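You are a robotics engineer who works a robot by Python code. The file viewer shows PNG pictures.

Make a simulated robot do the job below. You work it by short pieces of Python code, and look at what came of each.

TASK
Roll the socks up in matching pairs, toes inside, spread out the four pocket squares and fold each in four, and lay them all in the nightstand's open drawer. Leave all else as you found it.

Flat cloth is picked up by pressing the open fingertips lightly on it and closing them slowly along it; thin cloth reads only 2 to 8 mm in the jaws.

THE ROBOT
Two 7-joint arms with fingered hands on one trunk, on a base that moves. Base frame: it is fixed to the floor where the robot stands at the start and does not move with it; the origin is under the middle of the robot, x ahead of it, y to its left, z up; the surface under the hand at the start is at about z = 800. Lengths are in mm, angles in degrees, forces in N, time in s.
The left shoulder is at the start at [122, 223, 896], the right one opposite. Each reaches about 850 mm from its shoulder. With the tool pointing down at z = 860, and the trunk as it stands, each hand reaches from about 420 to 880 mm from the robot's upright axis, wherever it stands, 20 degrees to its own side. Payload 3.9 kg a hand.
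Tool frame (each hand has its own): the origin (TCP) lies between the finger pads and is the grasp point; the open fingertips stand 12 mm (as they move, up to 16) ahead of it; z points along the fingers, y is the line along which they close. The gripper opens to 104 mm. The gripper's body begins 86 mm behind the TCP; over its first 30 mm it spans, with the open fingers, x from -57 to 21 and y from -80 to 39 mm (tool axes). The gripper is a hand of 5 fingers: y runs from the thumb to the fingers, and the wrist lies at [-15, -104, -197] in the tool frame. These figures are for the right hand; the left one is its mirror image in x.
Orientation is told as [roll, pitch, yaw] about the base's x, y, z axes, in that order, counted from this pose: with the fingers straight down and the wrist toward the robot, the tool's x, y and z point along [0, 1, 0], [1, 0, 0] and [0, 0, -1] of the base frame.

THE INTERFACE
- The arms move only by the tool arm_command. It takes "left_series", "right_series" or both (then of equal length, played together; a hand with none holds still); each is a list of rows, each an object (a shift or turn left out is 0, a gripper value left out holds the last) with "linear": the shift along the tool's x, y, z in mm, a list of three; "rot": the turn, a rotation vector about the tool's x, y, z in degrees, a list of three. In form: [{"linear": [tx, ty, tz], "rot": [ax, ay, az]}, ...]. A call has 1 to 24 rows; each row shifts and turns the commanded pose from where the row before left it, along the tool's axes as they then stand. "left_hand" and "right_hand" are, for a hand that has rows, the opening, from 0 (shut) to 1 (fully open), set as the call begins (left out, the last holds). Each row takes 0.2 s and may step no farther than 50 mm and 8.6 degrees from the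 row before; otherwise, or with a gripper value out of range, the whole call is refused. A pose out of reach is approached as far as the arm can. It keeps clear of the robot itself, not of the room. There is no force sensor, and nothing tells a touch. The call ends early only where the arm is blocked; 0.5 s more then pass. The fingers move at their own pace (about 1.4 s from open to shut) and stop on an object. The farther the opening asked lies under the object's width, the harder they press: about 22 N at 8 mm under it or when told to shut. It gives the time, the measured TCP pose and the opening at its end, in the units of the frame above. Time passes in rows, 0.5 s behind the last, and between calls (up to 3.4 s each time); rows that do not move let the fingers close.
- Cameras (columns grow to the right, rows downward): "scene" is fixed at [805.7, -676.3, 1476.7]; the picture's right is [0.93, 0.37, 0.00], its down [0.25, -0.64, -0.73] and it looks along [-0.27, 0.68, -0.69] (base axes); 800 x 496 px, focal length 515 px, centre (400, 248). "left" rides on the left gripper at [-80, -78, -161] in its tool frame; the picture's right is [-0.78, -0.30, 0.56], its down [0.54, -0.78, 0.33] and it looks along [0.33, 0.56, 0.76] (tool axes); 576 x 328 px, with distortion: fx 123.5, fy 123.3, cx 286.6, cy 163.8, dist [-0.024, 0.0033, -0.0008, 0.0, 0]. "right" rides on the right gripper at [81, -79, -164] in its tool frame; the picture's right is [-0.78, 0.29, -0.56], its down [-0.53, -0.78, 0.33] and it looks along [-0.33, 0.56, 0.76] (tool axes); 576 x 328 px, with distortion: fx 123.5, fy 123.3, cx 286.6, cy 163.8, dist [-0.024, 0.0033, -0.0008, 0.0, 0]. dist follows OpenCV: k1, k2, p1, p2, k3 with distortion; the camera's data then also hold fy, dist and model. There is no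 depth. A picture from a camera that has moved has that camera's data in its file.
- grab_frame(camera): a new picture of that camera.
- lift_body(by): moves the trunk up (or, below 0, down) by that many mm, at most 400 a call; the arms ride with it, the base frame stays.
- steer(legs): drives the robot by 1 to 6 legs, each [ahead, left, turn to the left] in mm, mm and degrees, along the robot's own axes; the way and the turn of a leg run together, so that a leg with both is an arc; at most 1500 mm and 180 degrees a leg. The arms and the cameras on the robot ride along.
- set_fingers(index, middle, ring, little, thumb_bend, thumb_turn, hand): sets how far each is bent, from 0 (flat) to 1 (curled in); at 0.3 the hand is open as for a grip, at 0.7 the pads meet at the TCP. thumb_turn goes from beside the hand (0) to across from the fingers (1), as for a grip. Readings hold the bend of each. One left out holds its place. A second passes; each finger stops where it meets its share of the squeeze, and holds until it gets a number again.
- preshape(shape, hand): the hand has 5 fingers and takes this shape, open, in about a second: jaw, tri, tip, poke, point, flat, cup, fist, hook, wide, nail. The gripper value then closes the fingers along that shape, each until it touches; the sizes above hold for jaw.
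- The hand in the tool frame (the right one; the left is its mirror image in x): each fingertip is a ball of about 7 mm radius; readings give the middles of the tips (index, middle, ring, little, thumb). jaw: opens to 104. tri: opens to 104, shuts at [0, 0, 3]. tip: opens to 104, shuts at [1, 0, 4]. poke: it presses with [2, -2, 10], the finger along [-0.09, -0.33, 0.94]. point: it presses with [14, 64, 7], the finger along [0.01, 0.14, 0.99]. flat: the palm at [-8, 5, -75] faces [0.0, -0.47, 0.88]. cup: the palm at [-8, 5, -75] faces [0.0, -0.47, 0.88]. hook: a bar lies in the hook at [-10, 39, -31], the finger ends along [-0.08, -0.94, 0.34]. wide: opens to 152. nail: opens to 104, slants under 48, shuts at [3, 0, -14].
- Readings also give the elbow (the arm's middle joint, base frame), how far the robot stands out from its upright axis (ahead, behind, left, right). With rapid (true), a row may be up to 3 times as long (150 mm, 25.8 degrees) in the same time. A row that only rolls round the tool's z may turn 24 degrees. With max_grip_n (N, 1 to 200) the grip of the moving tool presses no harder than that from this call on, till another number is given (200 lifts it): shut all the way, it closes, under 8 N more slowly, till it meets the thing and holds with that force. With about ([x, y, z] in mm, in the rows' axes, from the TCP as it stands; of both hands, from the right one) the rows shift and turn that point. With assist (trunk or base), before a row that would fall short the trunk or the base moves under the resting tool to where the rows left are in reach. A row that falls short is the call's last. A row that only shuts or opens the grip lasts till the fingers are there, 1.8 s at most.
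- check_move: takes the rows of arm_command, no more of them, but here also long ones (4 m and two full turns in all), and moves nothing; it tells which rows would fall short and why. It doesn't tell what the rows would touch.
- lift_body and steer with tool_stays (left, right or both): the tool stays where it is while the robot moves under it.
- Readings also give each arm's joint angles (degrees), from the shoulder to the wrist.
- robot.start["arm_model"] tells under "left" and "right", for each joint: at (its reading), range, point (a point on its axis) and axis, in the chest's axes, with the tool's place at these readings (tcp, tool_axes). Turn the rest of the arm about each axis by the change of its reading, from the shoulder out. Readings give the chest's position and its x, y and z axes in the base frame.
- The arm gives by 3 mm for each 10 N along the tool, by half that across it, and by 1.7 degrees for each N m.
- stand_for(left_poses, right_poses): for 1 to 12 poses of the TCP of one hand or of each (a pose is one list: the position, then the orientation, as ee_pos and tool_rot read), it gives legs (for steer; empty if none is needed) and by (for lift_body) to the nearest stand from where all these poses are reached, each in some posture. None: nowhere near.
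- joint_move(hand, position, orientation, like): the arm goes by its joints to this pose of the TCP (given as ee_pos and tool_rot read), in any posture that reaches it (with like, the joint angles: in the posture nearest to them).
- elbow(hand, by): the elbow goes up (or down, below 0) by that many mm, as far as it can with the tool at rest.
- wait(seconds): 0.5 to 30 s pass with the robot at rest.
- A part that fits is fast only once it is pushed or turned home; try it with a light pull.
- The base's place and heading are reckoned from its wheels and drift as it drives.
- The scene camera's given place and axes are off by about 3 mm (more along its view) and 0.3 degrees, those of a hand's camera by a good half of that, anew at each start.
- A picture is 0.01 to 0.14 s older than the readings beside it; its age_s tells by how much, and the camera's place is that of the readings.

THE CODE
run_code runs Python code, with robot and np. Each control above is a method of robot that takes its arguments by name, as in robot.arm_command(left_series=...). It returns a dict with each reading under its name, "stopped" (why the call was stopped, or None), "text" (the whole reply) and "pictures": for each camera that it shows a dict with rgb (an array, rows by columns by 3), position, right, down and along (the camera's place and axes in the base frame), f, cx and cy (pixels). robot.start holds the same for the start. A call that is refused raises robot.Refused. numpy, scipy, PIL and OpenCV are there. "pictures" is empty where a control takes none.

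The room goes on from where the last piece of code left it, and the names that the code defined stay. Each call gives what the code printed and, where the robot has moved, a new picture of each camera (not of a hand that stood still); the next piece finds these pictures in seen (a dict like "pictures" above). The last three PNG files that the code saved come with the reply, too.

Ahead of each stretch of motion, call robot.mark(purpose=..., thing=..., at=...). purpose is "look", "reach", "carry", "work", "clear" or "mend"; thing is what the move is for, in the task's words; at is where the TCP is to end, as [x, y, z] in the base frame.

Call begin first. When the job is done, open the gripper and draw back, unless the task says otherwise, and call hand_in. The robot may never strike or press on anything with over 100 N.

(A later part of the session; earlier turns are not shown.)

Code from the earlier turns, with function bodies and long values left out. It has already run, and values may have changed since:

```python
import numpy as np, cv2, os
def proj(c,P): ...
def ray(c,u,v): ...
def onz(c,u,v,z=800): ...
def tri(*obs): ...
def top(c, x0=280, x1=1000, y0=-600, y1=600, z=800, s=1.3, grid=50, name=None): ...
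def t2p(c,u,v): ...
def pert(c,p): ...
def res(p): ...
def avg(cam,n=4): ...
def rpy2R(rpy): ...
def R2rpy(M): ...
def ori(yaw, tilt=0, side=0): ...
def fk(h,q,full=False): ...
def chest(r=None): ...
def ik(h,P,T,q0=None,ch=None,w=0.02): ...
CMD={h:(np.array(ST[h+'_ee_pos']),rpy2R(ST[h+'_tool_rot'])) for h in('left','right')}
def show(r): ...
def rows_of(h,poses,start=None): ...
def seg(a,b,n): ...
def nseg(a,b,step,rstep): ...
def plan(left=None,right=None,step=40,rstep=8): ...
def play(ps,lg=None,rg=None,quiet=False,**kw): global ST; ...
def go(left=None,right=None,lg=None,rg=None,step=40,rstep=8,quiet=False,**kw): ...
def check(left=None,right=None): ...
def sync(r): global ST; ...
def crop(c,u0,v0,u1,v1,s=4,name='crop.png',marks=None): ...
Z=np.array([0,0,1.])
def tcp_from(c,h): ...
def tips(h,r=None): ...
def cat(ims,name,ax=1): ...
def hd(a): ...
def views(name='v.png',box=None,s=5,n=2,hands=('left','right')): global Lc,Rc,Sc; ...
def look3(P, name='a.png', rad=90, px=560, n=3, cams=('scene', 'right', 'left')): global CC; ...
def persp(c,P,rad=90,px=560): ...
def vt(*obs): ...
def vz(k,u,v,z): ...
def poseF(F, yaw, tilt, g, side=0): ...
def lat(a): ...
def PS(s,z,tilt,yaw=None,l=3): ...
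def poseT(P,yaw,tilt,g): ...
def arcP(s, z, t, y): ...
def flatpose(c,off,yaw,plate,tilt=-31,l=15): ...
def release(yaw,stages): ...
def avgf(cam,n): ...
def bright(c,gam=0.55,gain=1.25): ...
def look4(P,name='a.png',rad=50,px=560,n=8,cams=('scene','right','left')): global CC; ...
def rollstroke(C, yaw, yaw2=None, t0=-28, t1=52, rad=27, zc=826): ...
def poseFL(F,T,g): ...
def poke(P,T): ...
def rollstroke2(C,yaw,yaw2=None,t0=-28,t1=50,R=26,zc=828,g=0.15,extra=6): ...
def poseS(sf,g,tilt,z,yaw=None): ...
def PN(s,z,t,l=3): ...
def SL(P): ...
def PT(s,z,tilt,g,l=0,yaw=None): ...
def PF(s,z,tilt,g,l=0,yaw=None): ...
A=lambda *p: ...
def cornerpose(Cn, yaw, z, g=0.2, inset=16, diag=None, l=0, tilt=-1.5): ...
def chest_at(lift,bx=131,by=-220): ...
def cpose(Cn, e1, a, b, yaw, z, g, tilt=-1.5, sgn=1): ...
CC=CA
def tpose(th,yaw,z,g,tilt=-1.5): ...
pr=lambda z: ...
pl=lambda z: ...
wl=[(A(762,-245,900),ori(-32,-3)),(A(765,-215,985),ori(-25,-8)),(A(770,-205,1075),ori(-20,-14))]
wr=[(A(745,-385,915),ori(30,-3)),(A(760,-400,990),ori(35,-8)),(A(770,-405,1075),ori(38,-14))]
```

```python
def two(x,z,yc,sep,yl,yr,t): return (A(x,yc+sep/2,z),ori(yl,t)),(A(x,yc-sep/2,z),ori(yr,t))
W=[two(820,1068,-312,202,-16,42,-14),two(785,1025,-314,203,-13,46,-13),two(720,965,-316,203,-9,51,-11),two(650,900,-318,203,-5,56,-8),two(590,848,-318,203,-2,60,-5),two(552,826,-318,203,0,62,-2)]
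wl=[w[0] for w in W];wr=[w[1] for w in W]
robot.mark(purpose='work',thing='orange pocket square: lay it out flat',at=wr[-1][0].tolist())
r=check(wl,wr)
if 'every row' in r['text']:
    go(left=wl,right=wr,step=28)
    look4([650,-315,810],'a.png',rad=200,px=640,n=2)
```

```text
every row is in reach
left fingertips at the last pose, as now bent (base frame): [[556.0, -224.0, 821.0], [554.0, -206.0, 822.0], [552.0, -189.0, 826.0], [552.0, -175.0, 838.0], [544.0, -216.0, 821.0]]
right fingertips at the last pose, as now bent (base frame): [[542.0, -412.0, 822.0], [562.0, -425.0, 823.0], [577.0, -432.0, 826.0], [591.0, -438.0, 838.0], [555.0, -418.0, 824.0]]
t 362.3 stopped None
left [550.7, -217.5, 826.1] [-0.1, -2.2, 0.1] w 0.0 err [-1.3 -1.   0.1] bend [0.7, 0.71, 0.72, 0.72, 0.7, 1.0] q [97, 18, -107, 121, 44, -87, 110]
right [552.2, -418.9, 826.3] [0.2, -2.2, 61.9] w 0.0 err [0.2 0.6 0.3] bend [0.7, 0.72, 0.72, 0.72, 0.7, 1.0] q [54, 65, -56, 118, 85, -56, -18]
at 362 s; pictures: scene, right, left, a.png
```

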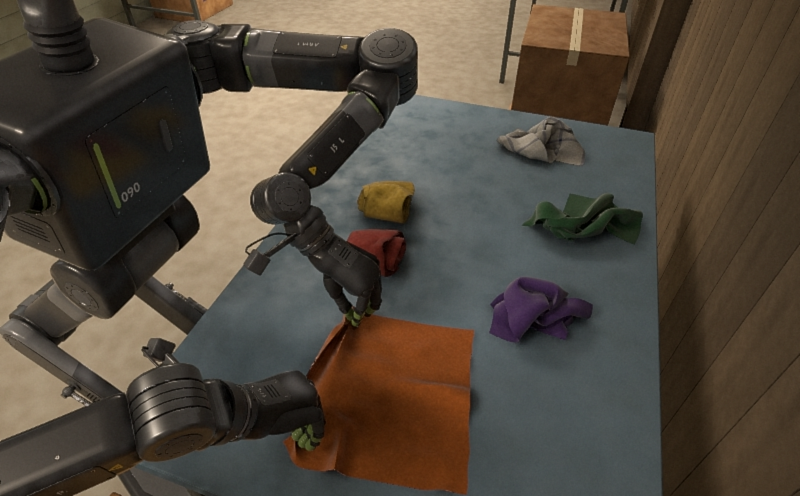

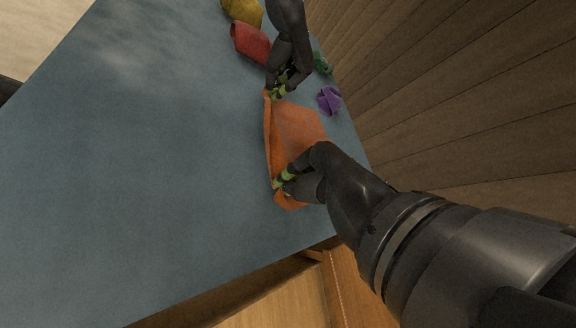

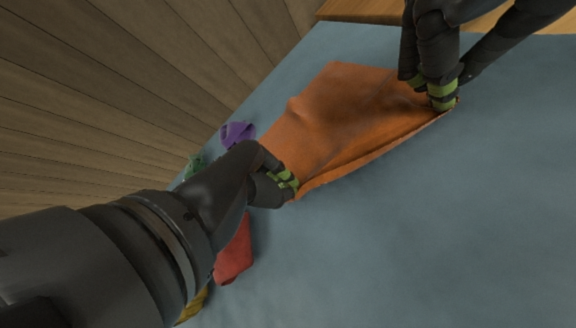

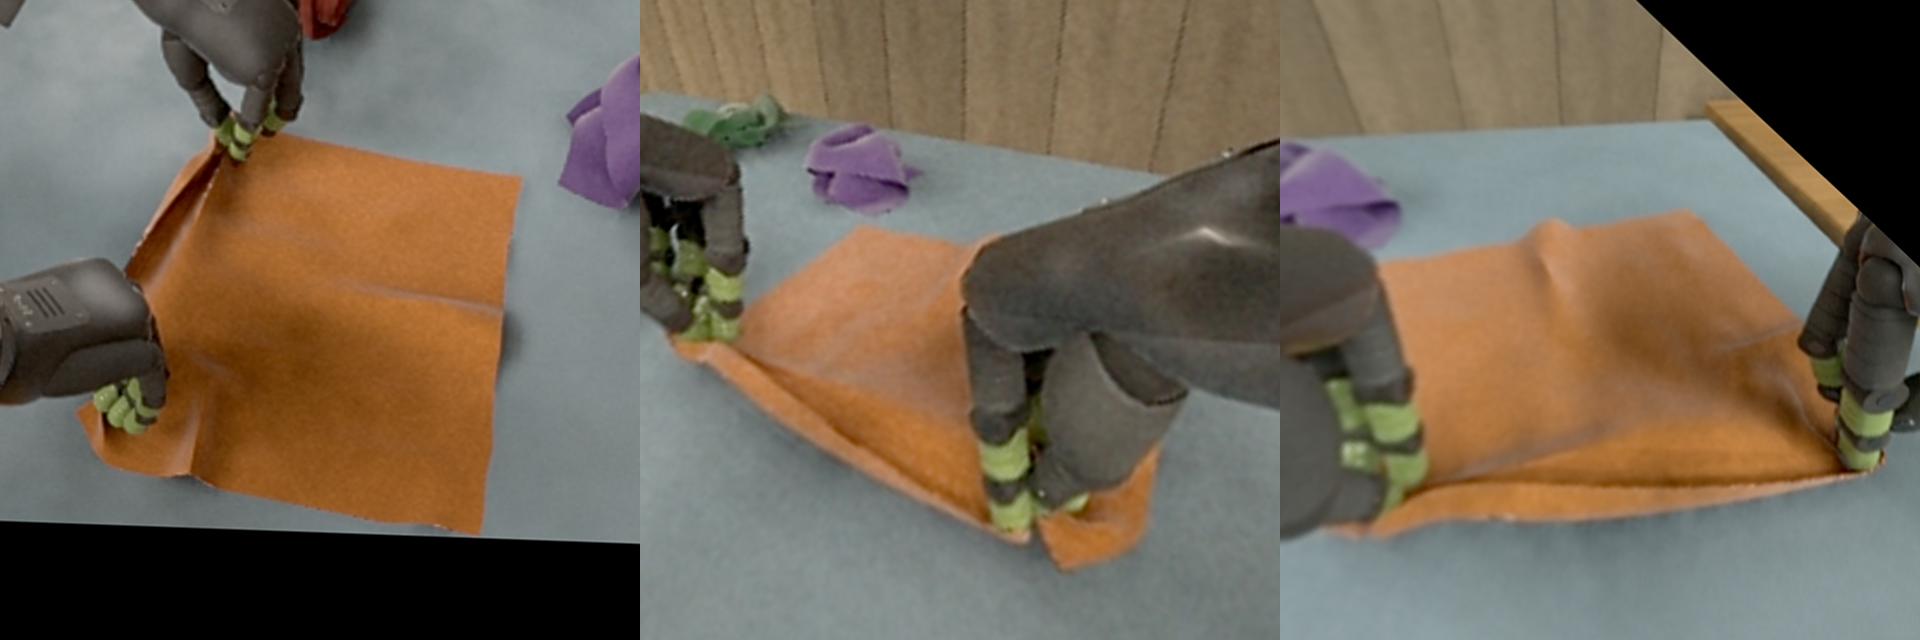

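```python
def fpose(F,yaw,z,g,tilt=-1.5):
    return (np.array([F[0],F[1],z])-hd(yaw)*(15+104*g)/2,ori(yaw,tilt))
FL=A(556,-215);FR=A(553,-414)
go(left=[fpose(FL,0,812.5,0)],right=[fpose(FR,62,812.5,0)],step=7,quiet=True)
fr=[.15,.45,.75,1,1]
play(dict(left=[fpose(FL,0,812.5,.56*f) for f in fr],right=[fpose(FR,62,812.5,.44*f) for f in fr]),lg=.56,rg=.44,max_grip_n=7)
look4([600,-315,810],'a.png',rad=170,px=640,n=2)
```

```text
t 365.0 stopped None
left [517.9, -215.7, 812.4] [0.2, -1.5, 0.0] w 59.7 err [-1.5 -0.7 -0.1] bend [0.47, 0.47, 0.48, 0.48, 0.47, 1.0] q [95, 17, -109, 125, 42, -90, 115]
right [538.8, -440.3, 812.8] [0.1, -1.5, 62.0] w 50.8 err [0.1 0.5 0.3] bend [0.52, 0.52, 0.54, 0.53, 0.5, 1.0] q [51, 69, -55, 119, 86, -53, -21]
at 365 s; pictures: scene, right, left, a.png
```

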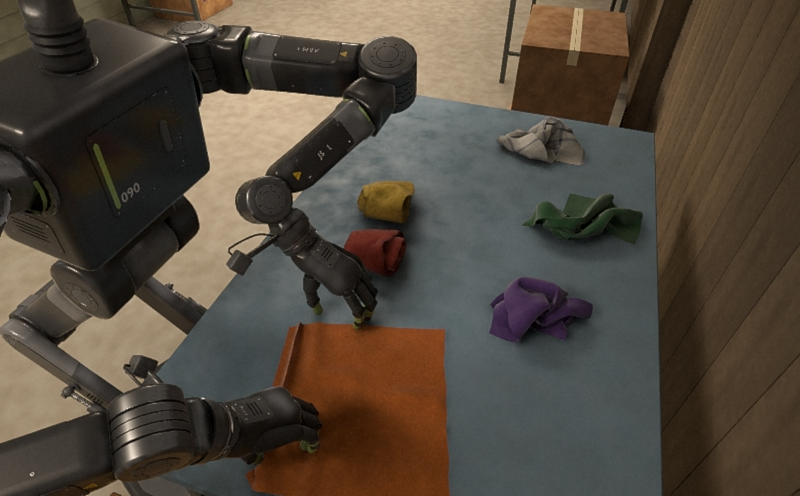

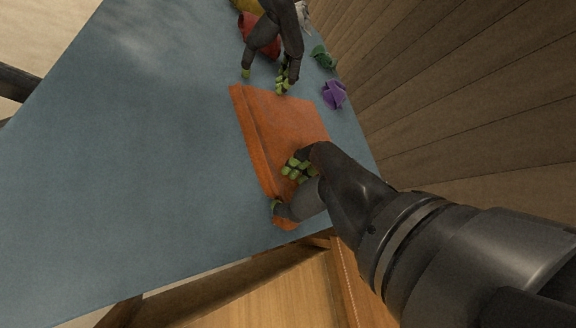

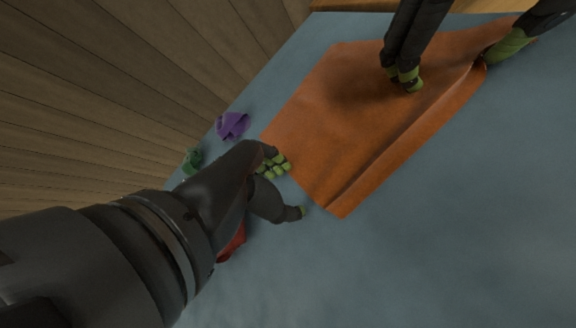

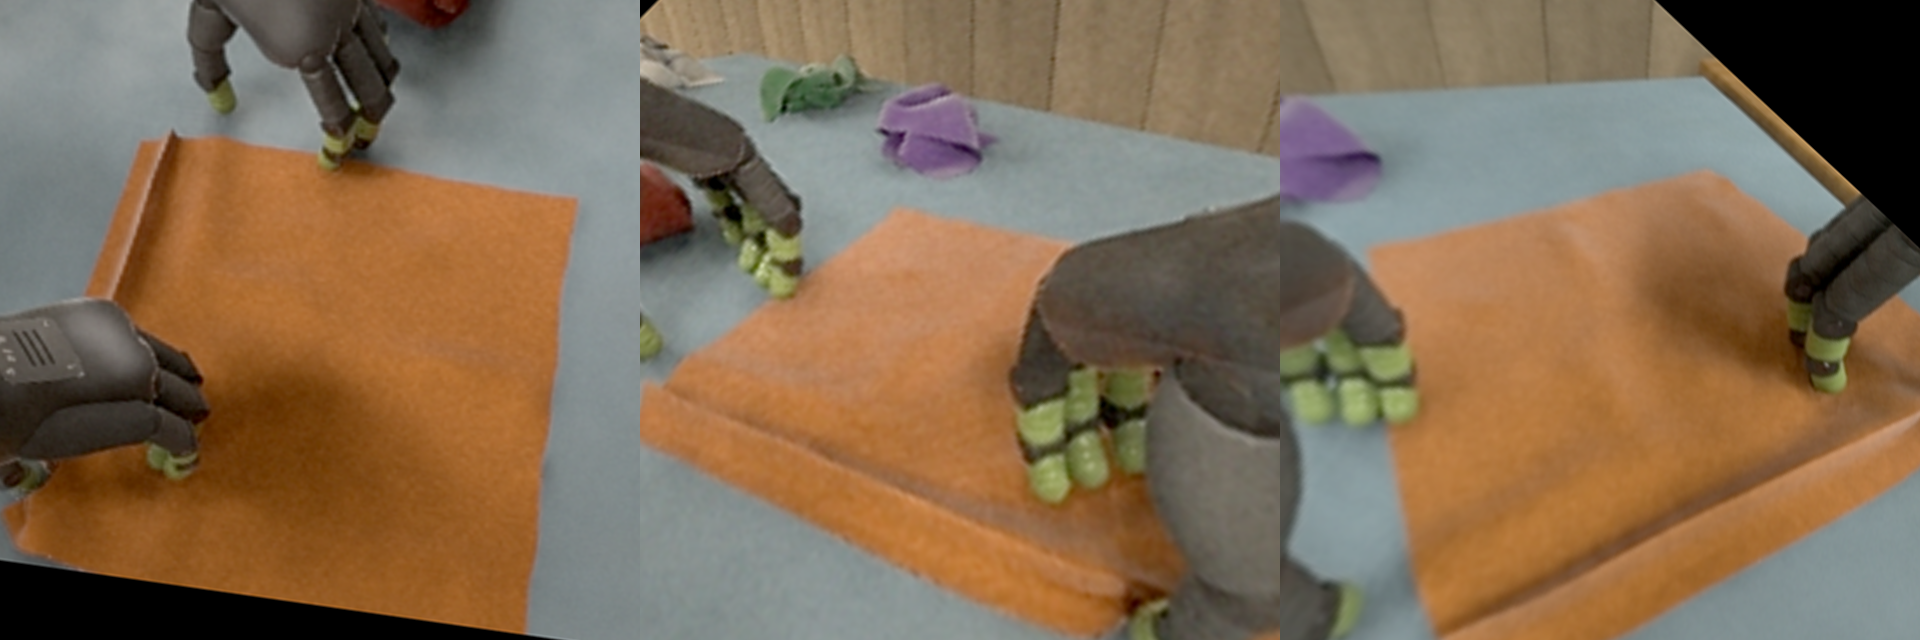

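```python
look4([515,-455,810],'a.png',rad=60,px=600,n=4)
Lc=CC['left'];Rc=CC['right'];Sc=CC['scene']
cat([top(Lc,430,760,-520,-190,z=804,s=1.9,grid=50),top(Rc,430,760,-520,-190,z=804,s=1.9,grid=50),top(Sc,430,760,-520,-190,z=804,s=1.9,grid=50)],'t.png')
look4([475,-250,810],'b.png',rad=50,px=600,n=4)
print(tips('right').round(1),tips('left').round(1))
```

```text
[[ 546.9 -411.   810. ]
 [ 562.6 -418.6  809.7]
 [ 576.4 -427.5  813. ]
 [ 590.2 -432.   825.7]
 [ 522.4 -471.3  809.1]] [[ 553.5 -221.1  809. ]
 [ 555.3 -205.2  808.8]
 [ 554.4 -188.7  813.6]
 [ 556.2 -172.9  825.6]
 [ 479.  -215.6  808.5]]
at 365 s; pictures: a.png, t.png, b.png
```

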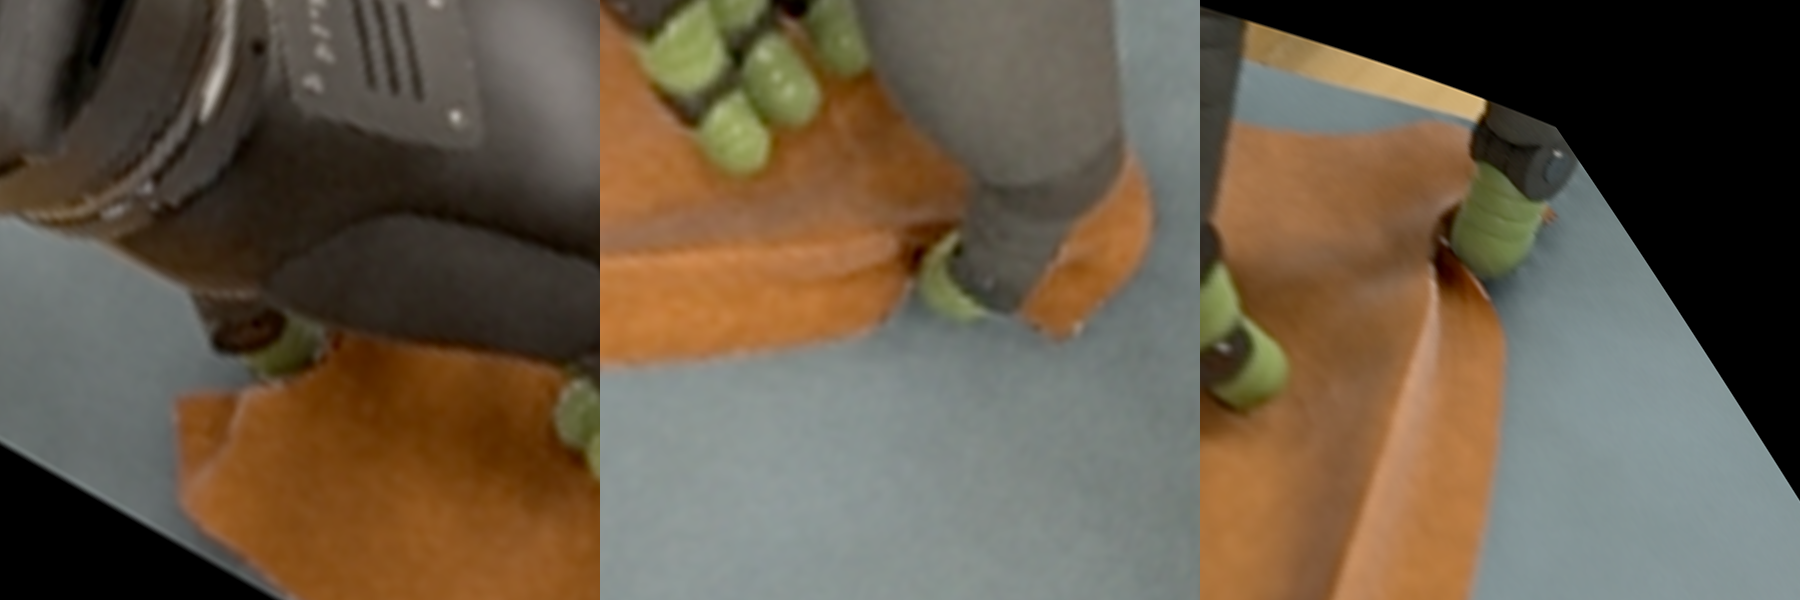

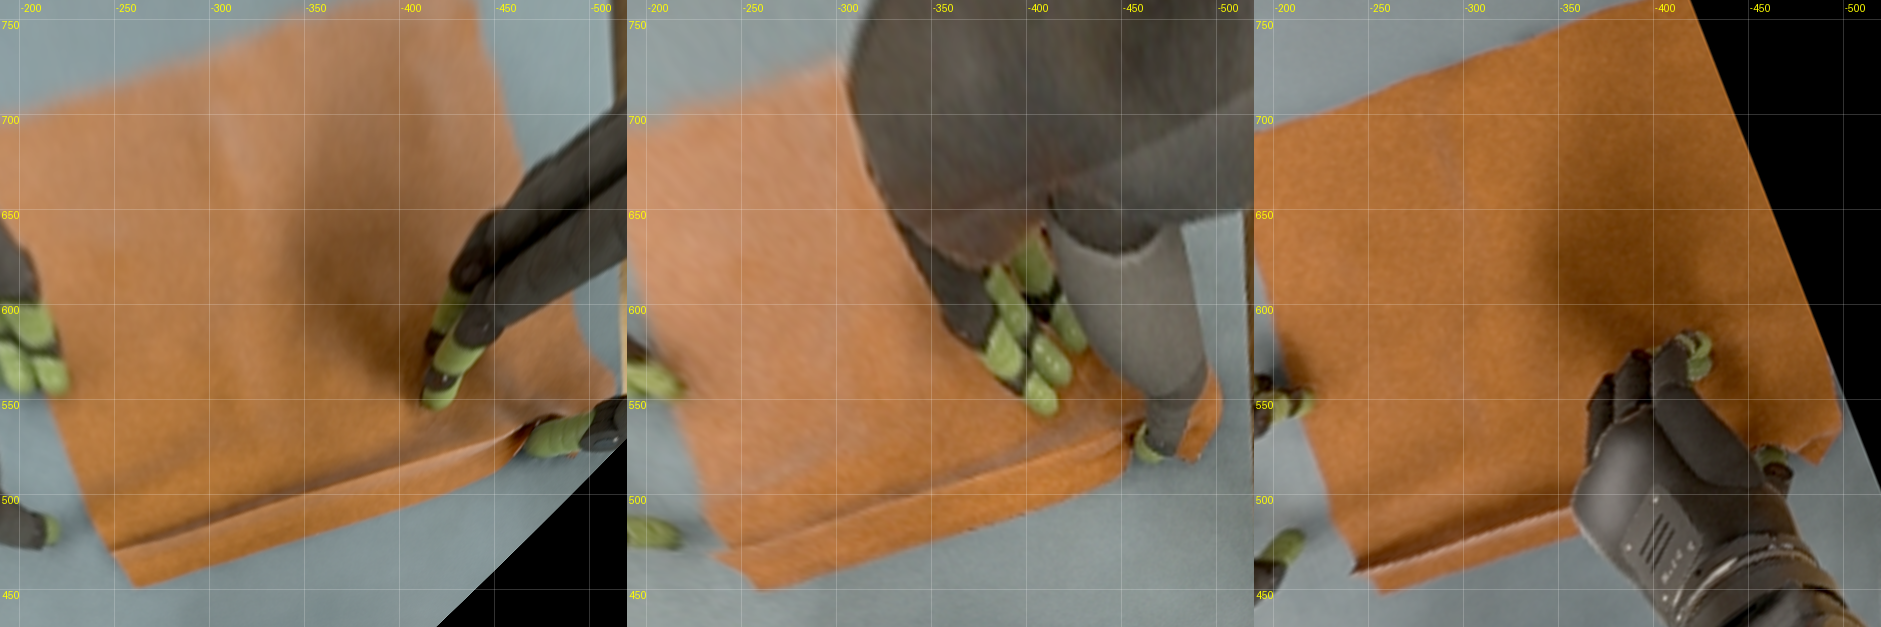

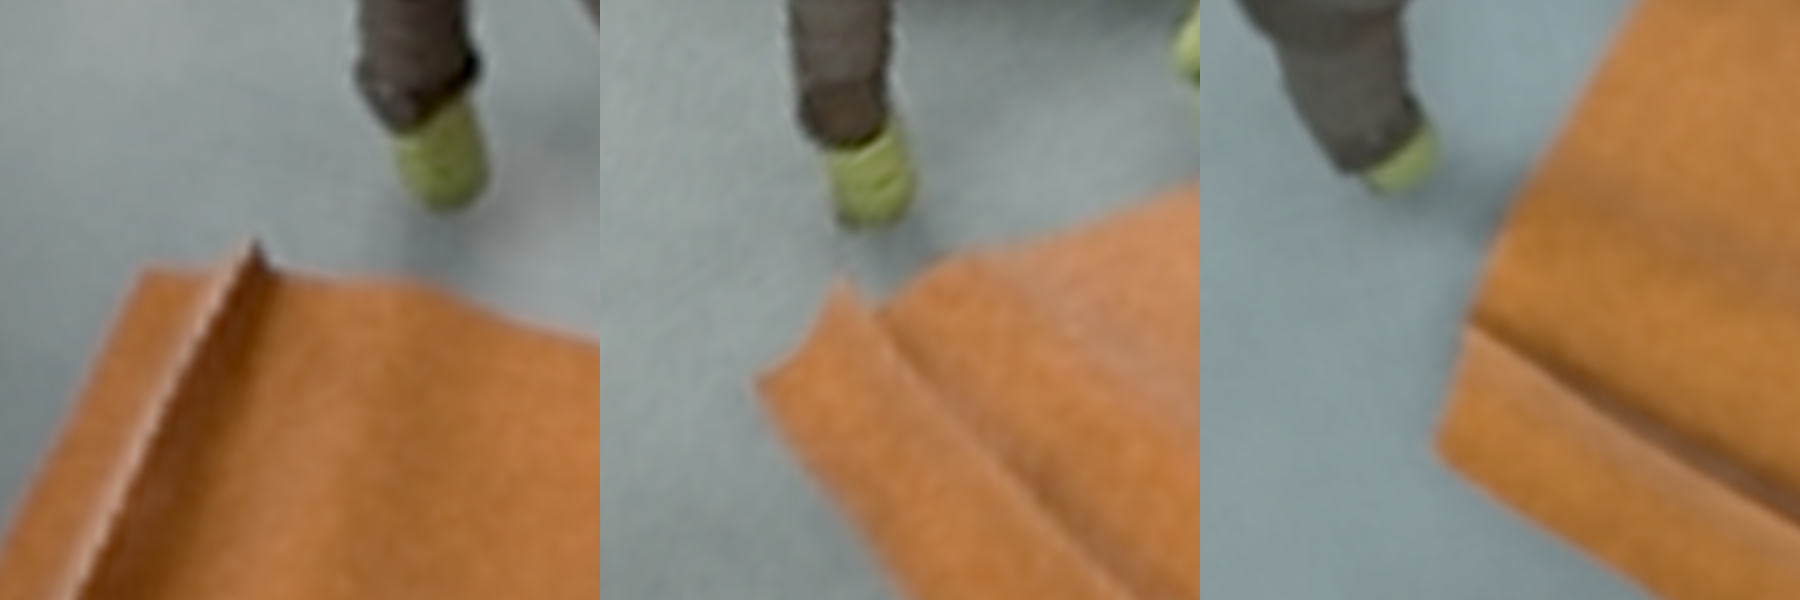

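```python
robot.mark(purpose='clear',thing='orange pocket square: let go',at=[540,-440,860])
PL,TL=CMD['left'];PR,TR=CMD['right']
go(left=[(PL+Z*12,TL),(PL+A(15,0,48),TL)],right=[(PR+Z*12,TR),(PR+Z*48,TR)],step=[6,18])
look4([600,-340,810],'a.png',rad=190,px=640,n=2)
look4([520,-465,820],'b.png',rad=60,px=600,n=2)
```

```text
t 367.6 stopped None
left [533.7, -215.6, 859.7] [0.2, -1.5, 0.0] w 58.7 err [-0.7 -0.6 -0.8] bend [0.47, 0.47, 0.48, 0.48, 0.48, 1.0] q [100, 19, -103, 125, 50, -90, 110]
right [538.3, -440.5, 860.2] [0.1, -1.6, 62.0] w 45.5 err [-0.4  0.3 -0.3] bend [0.53, 0.52, 0.52, 0.52, 0.53, 1.0] q [58, 71, -54, 121, 91, -58, -19]
at 368 s; pictures: scene, right, left, a.png, b.png
```

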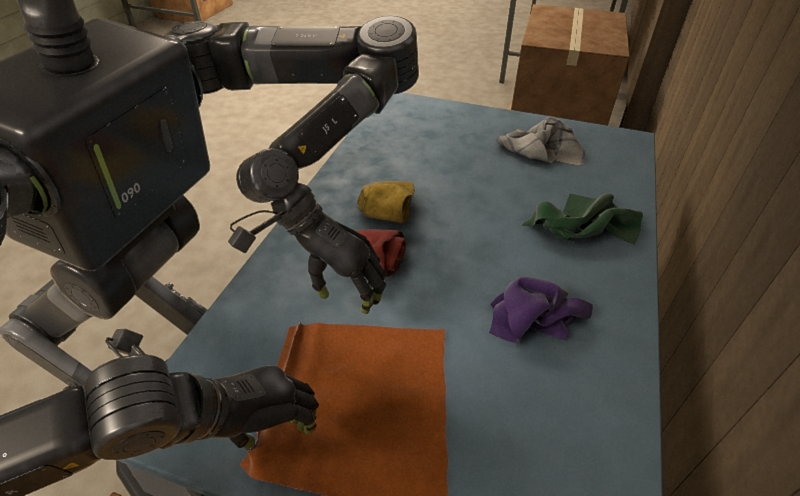

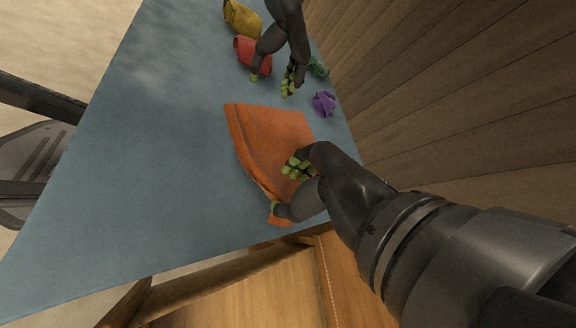

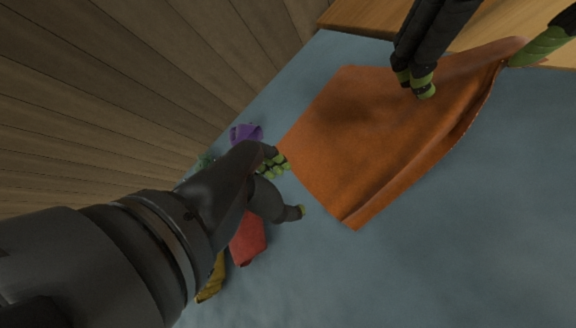

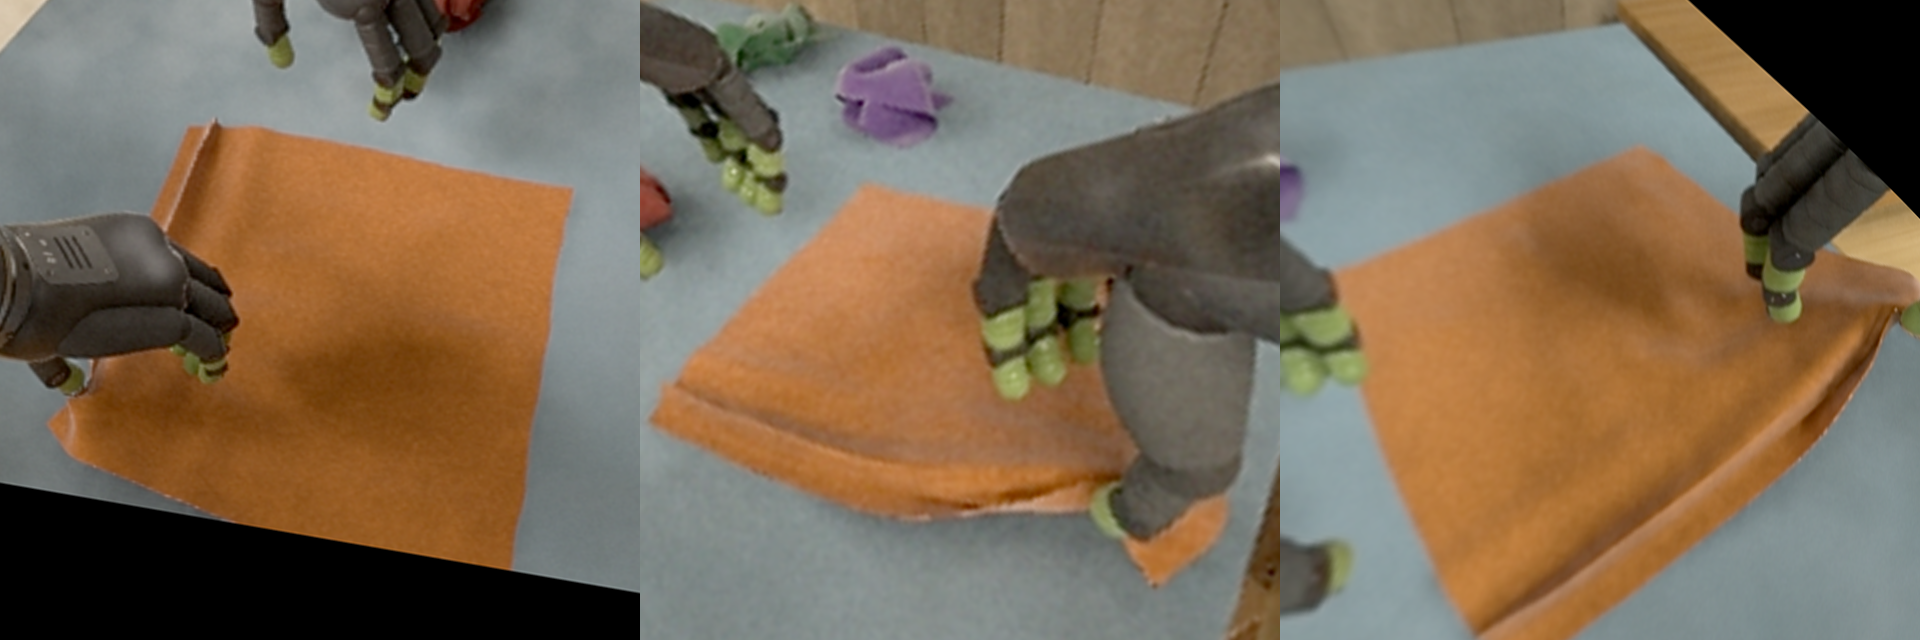

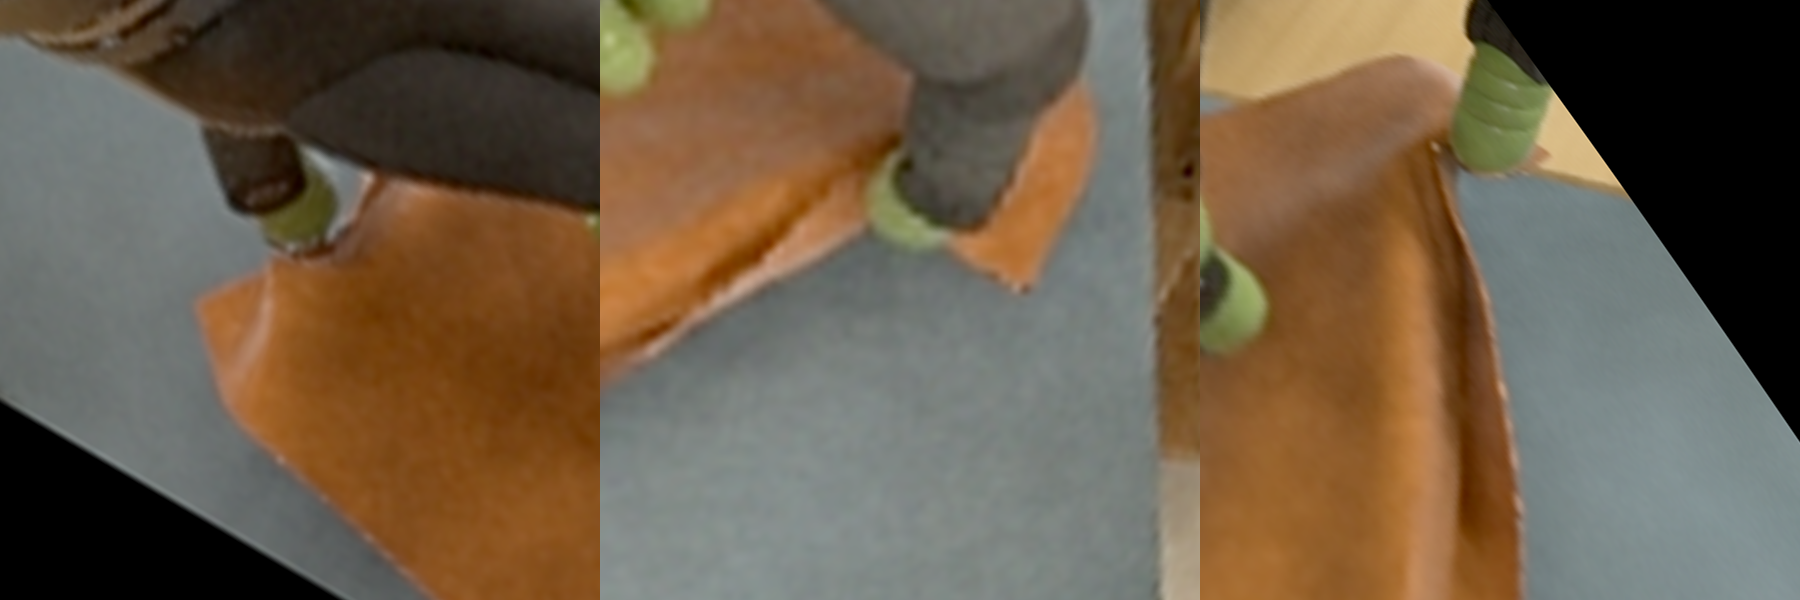

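```python
robot.mark(purpose='mend',thing='orange pocket square: free the thumb',at=[530,-455,830])
F=A(552,-416,0)
go(right=[poseF(F+Z*822,62,12,.44),poseF(F+Z*807,62,20,.44)],step=[20,8])
play(dict(right=[poseF(F+Z*807,62,t,gg) for t,gg in [(21,.52),(22,.62),(24,.72),(25,.8),(25,.8)]]),rg=.8)
print(tips('right').round(1))
look4([525,-460,820],'a.png',rad=80,px=600,n=2)
```

```text
t 368.8 stopped None
left [533.6, -215.4, 859.8] [0.2, -1.6, 0.0] w 58.7 err [-0.8 -0.4 -0.7] bend [0.47, 0.47, 0.48, 0.48, 0.48, 1.0] q [100, 18, -103, 125, 50, -91, 110]
right [539.0, -439.7, 822.2] [0.2, 20.0, 61.9] w 45.5 err [-0.3  0.2  0.9] bend [0.53, 0.52, 0.52, 0.52, 0.53, 1.0] q [66, 56, -63, 115, 78, -81, -8]
t 370.3 stopped None
left [533.8, -215.4, 860.0] [0.2, -1.6, 0.0] w 58.7 err [-0.6 -0.4 -0.5] bend [0.47, 0.47, 0.48, 0.48, 0.48, 1.0] q [100, 18, -103, 125, 50, -91, 110]
right [532.5, -452.6, 833.1] [-0.1, 24.3, 61.7] w 84.5 err [0.6 1.1 1.5] bend [0.35, 0.37, 0.38, 0.39, 0.38, 0.98] q [68, 56, -63, 116, 78, -86, -7]
[[ 550.1 -407.2  808.2]
 [ 563.3 -419.2  808.9]
 [ 577.7 -426.2  813.4]
 [ 594.1 -428.2  826.8]
 [ 509.3 -494.4  852.2]]
at 371 s; pictures: scene, right, a.png
```

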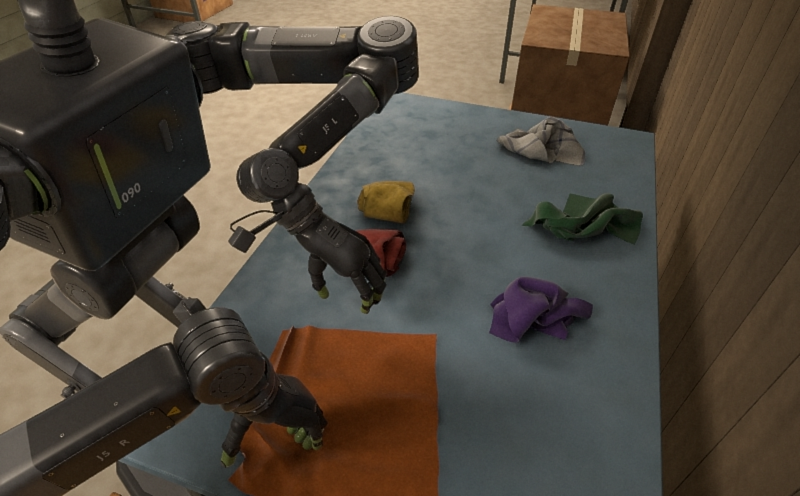

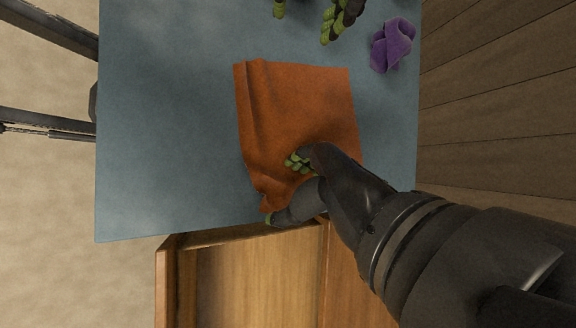

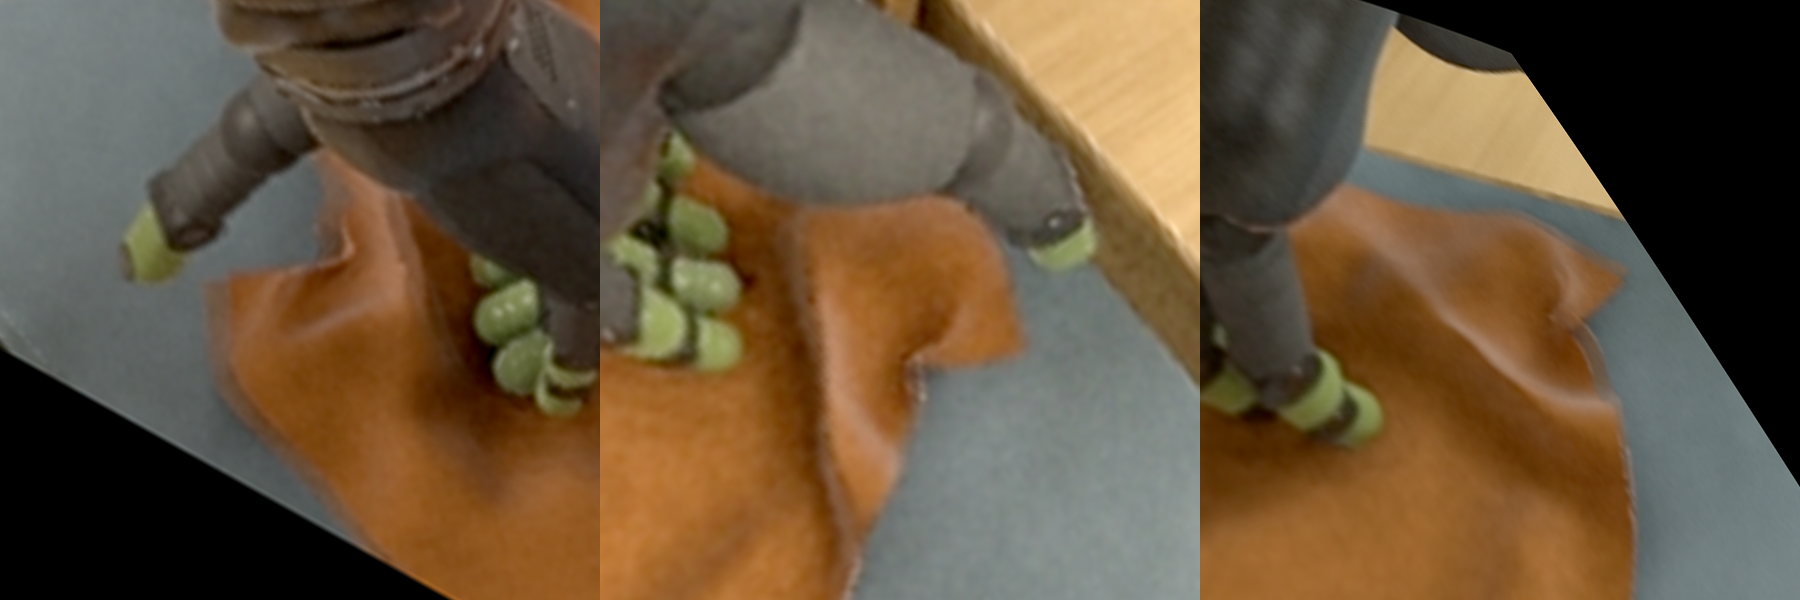

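```python
Rc=bright(avgf('right',5));Lc=bright(avgf('left',5));Sc=bright(avgf('scene',5))
DR1=Rc
cat([top(Lc,410,790,-540,-160,z=804,s=1.65,grid=50),top(Rc,410,790,-540,-160,z=804,s=1.65,grid=50),top(Sc,410,790,-540,-160,z=804,s=1.65,grid=50)],'t.png')
crop(Rc,90,180,400,328,5,'b.png')
look4([600,-340,810],'a.png',rad=190,px=640,n=2)
```

```text
at 371 s; pictures: t.png, b.png, a.png
```

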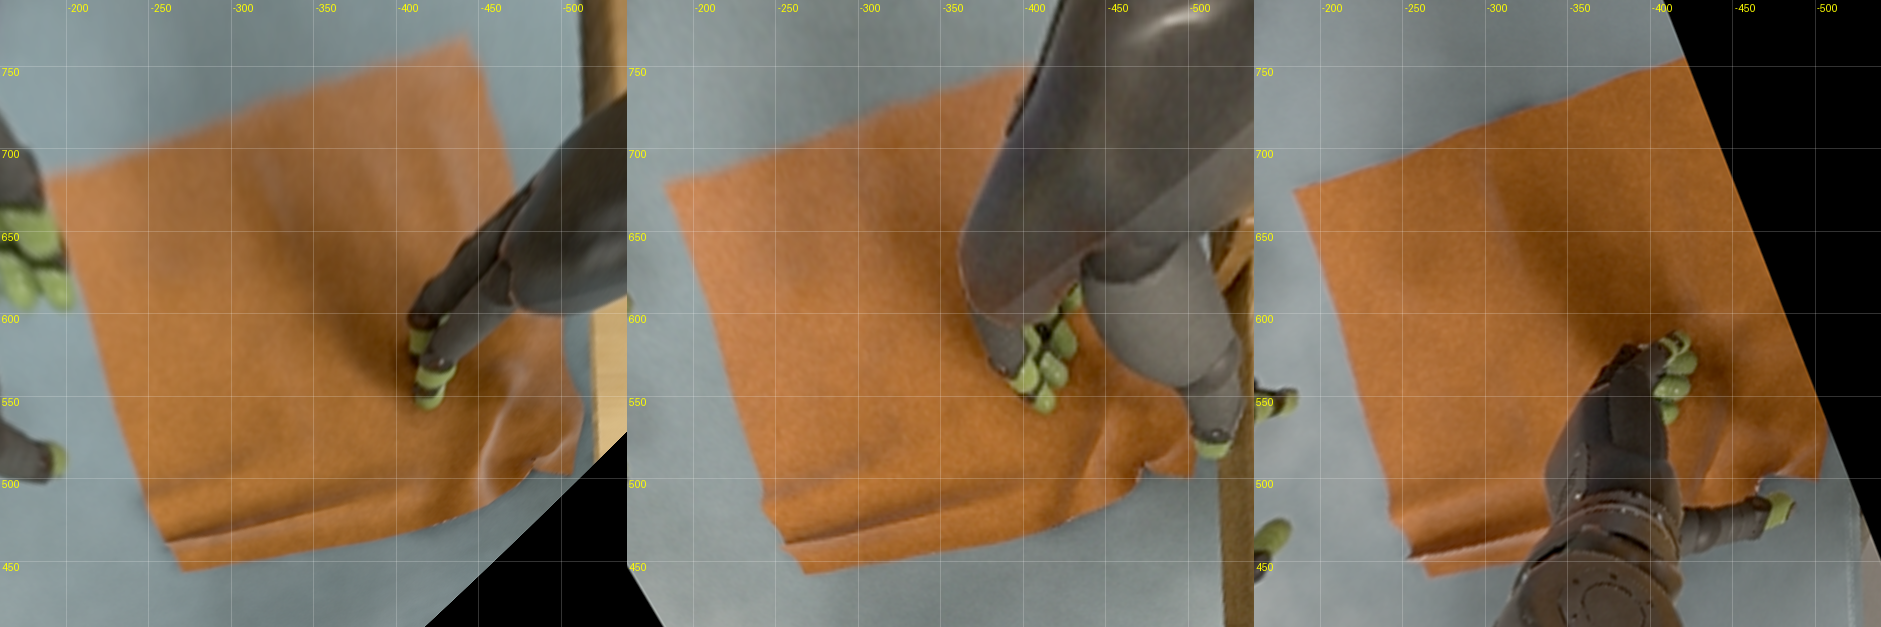

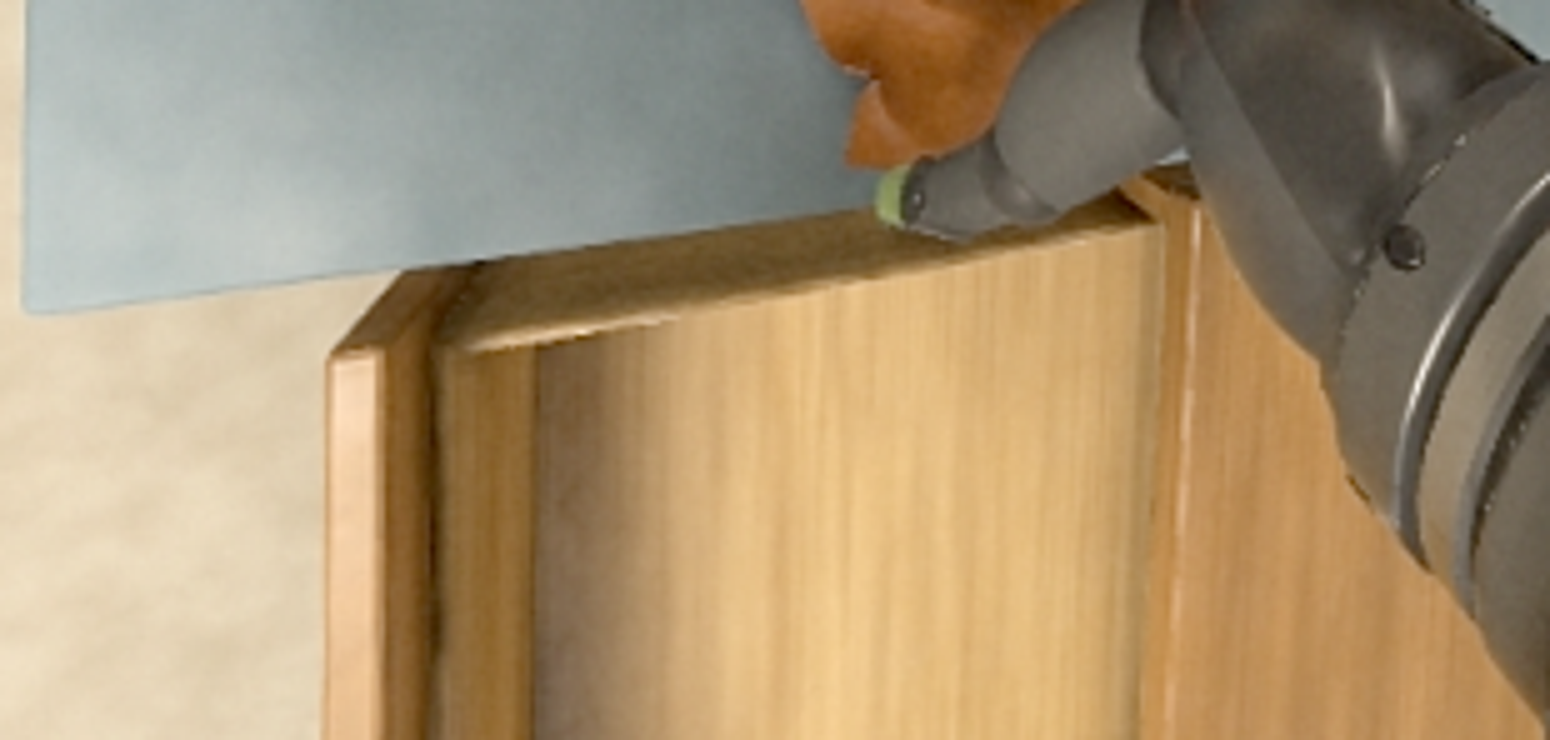

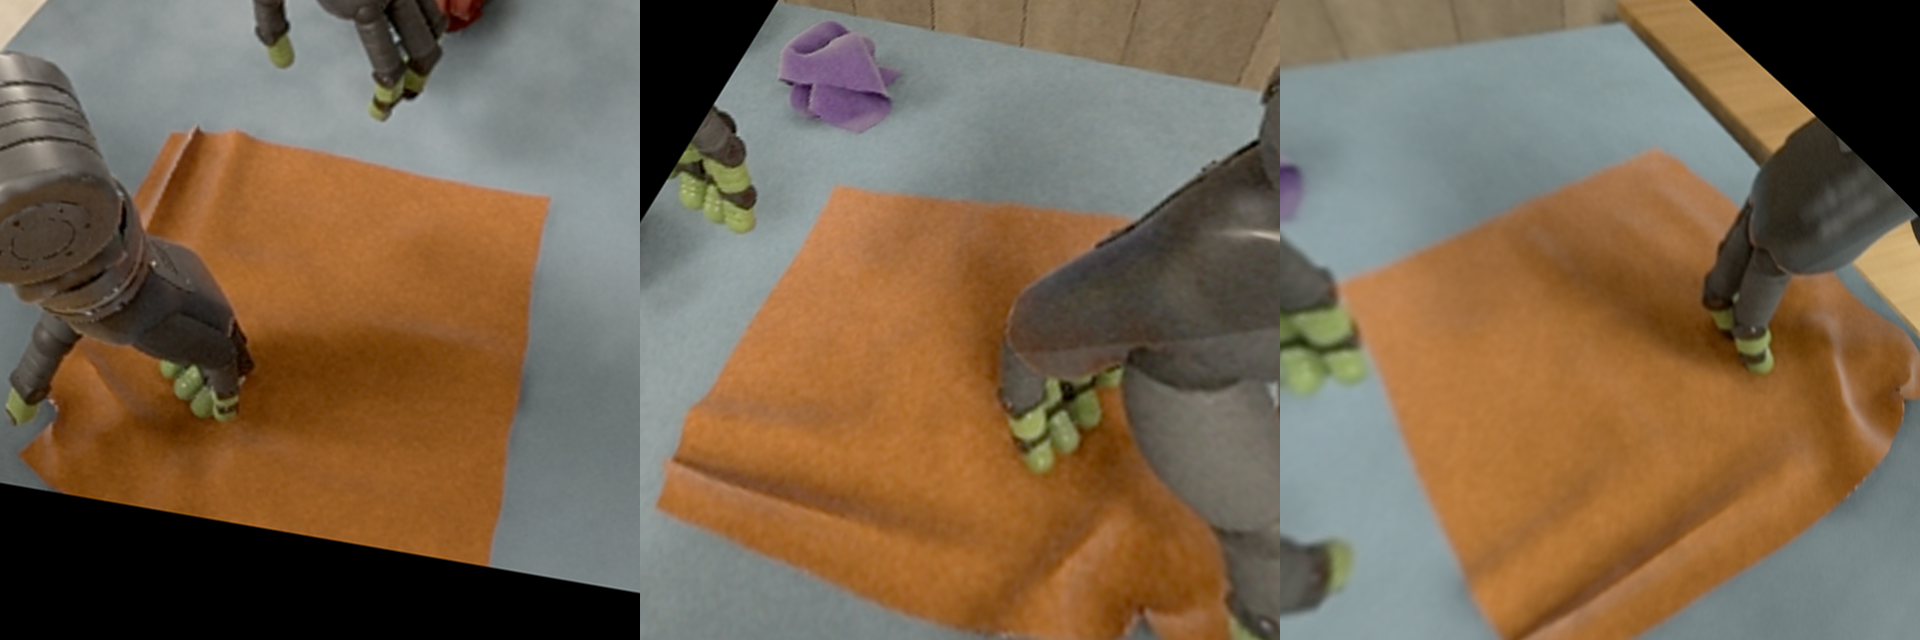

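```python
poly=np.array([(442,-267),(490,-243),(675,-184),(765,-441),(545,-513),(502,-503),(508,-474),(495,-465),(475,-425),(460,-365)],float)
x,y=poly.T;print(abs(np.dot(x,np.roll(y,1))-np.dot(y,np.roll(x,1)))/2/272**2)
for yaw in(19,0,-20):
    print(yaw,ik('left',*tpose((458,-288),yaw,811,.58)),ik('left',*tpose((435,-296),yaw,811,.82)))
```

```text
0.9543549956747405
19 (array([  97.,   -2., -108.,  113.,   57., -101.,  137.]), 0.0, 0.0, array([ 495.,  -30., 1097.])) (array([  97.,   -4., -109.,  114.,   58., -102.,  139.]), 0.0, 0.0, array([ 494.,  -39., 1098.]))
0 (array([  95.,    2., -108.,  117.,   47.,  -93.,  120.]), 0.0, 0.0, array([ 497.,   -3., 1087.])) (array([  95.,    0., -108.,  117.,   47.,  -95.,  121.]), 0.0, 0.0, array([ 496.,  -15., 1087.]))
-20 (array([  95.,    7., -108.,  120.,   41.,  -81.,  102.]), 0.0, 0.0, array([ 496.,   25., 1087.])) (array([  95.,    4., -108.,  119.,   41.,  -83.,  104.]), 0.0, 0.0, array([ 497.,    8., 1085.]))
at 371 s; pictures: none, as the robot has not moved
```

```python
PR,TR=CMD['right']
hov=(A(629,-463,855),ori(24,-1))
robot.mark(purpose='work',thing='orange pocket square: smooth the pleat',at=tpose((458,-288),19,811,.58)[0].round().tolist())
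wl=[(A(525,-228,858),ori(4,-1.5)),tpose((458,-288),17,835,.56),tpose((458,-288),17,818,.56),tpose((458,-288),17,811,.56)]
wr=[(PR+Z*22,TR),hov,hov,hov]
r=check(wl,wr)
go(left=wl,right=wr,rg=.58,step=[15,25,15,7])
FL_=A(458,-288)+hd(17)[:2]*(15+104*.56)
play(dict(left=[fpose(FL_,17,811,gg) for gg in(.63,.72,.79,.8)]),lg=.8)
look4([480,-285,810],'a.png',rad=90,px=600,n=2)
```

```text
every row is in reach
left fingertips at the last pose, as now bent (base frame): [[529.0, -273.0, 808.0], [525.0, -256.0, 808.0], [519.0, -241.0, 812.0], [517.0, -225.0, 824.0], [457.0, -289.0, 807.0]]
right fingertips at the last pose, as now bent (base frame): [[670.0, -437.0, 852.0], [678.0, -452.0, 852.0], [685.0, -468.0, 856.0], [691.0, -482.0, 871.0], [583.0, -483.0, 851.0]]
t 373.9 stopped None
left [492.4, -278.1, 812.7] [0.1, -1.3, 17.0] w 58.7 err [-0.6 -0.8  1.7] bend [0.47, 0.47, 0.48, 0.48, 0.48, 1.0] q [95, -2, -107, 114, 55, -102, 134]
right [628.3, -462.7, 856.1] [0.2, -1.2, 24.2] w 64.0 err [-0.7  0.3  1.1] bend [0.46, 0.47, 0.47, 0.47, 0.44, 1.0] q [60, 62, -54, 114, 61, -64, 25]
t 375.1 stopped None
left [479.7, -282.4, 812.5] [0.0, -1.0, 16.9] w 82.2 err [-1.4 -1.5  1.5] bend [0.41, 0.4, 0.42, 0.43, 0.38, 0.99] q [88, -1, -102, 115, 50, -109, 132]
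right [628.2, -462.8, 856.0] [0.3, -1.1, 24.2] w 64.0 err [-0.8  0.2  1. ] bend [0.46, 0.47, 0.47, 0.47, 0.44, 1.0] q [60, 62, -54, 114, 61, -64, 25]
at 375 s; pictures: scene, right, left, a.png
```

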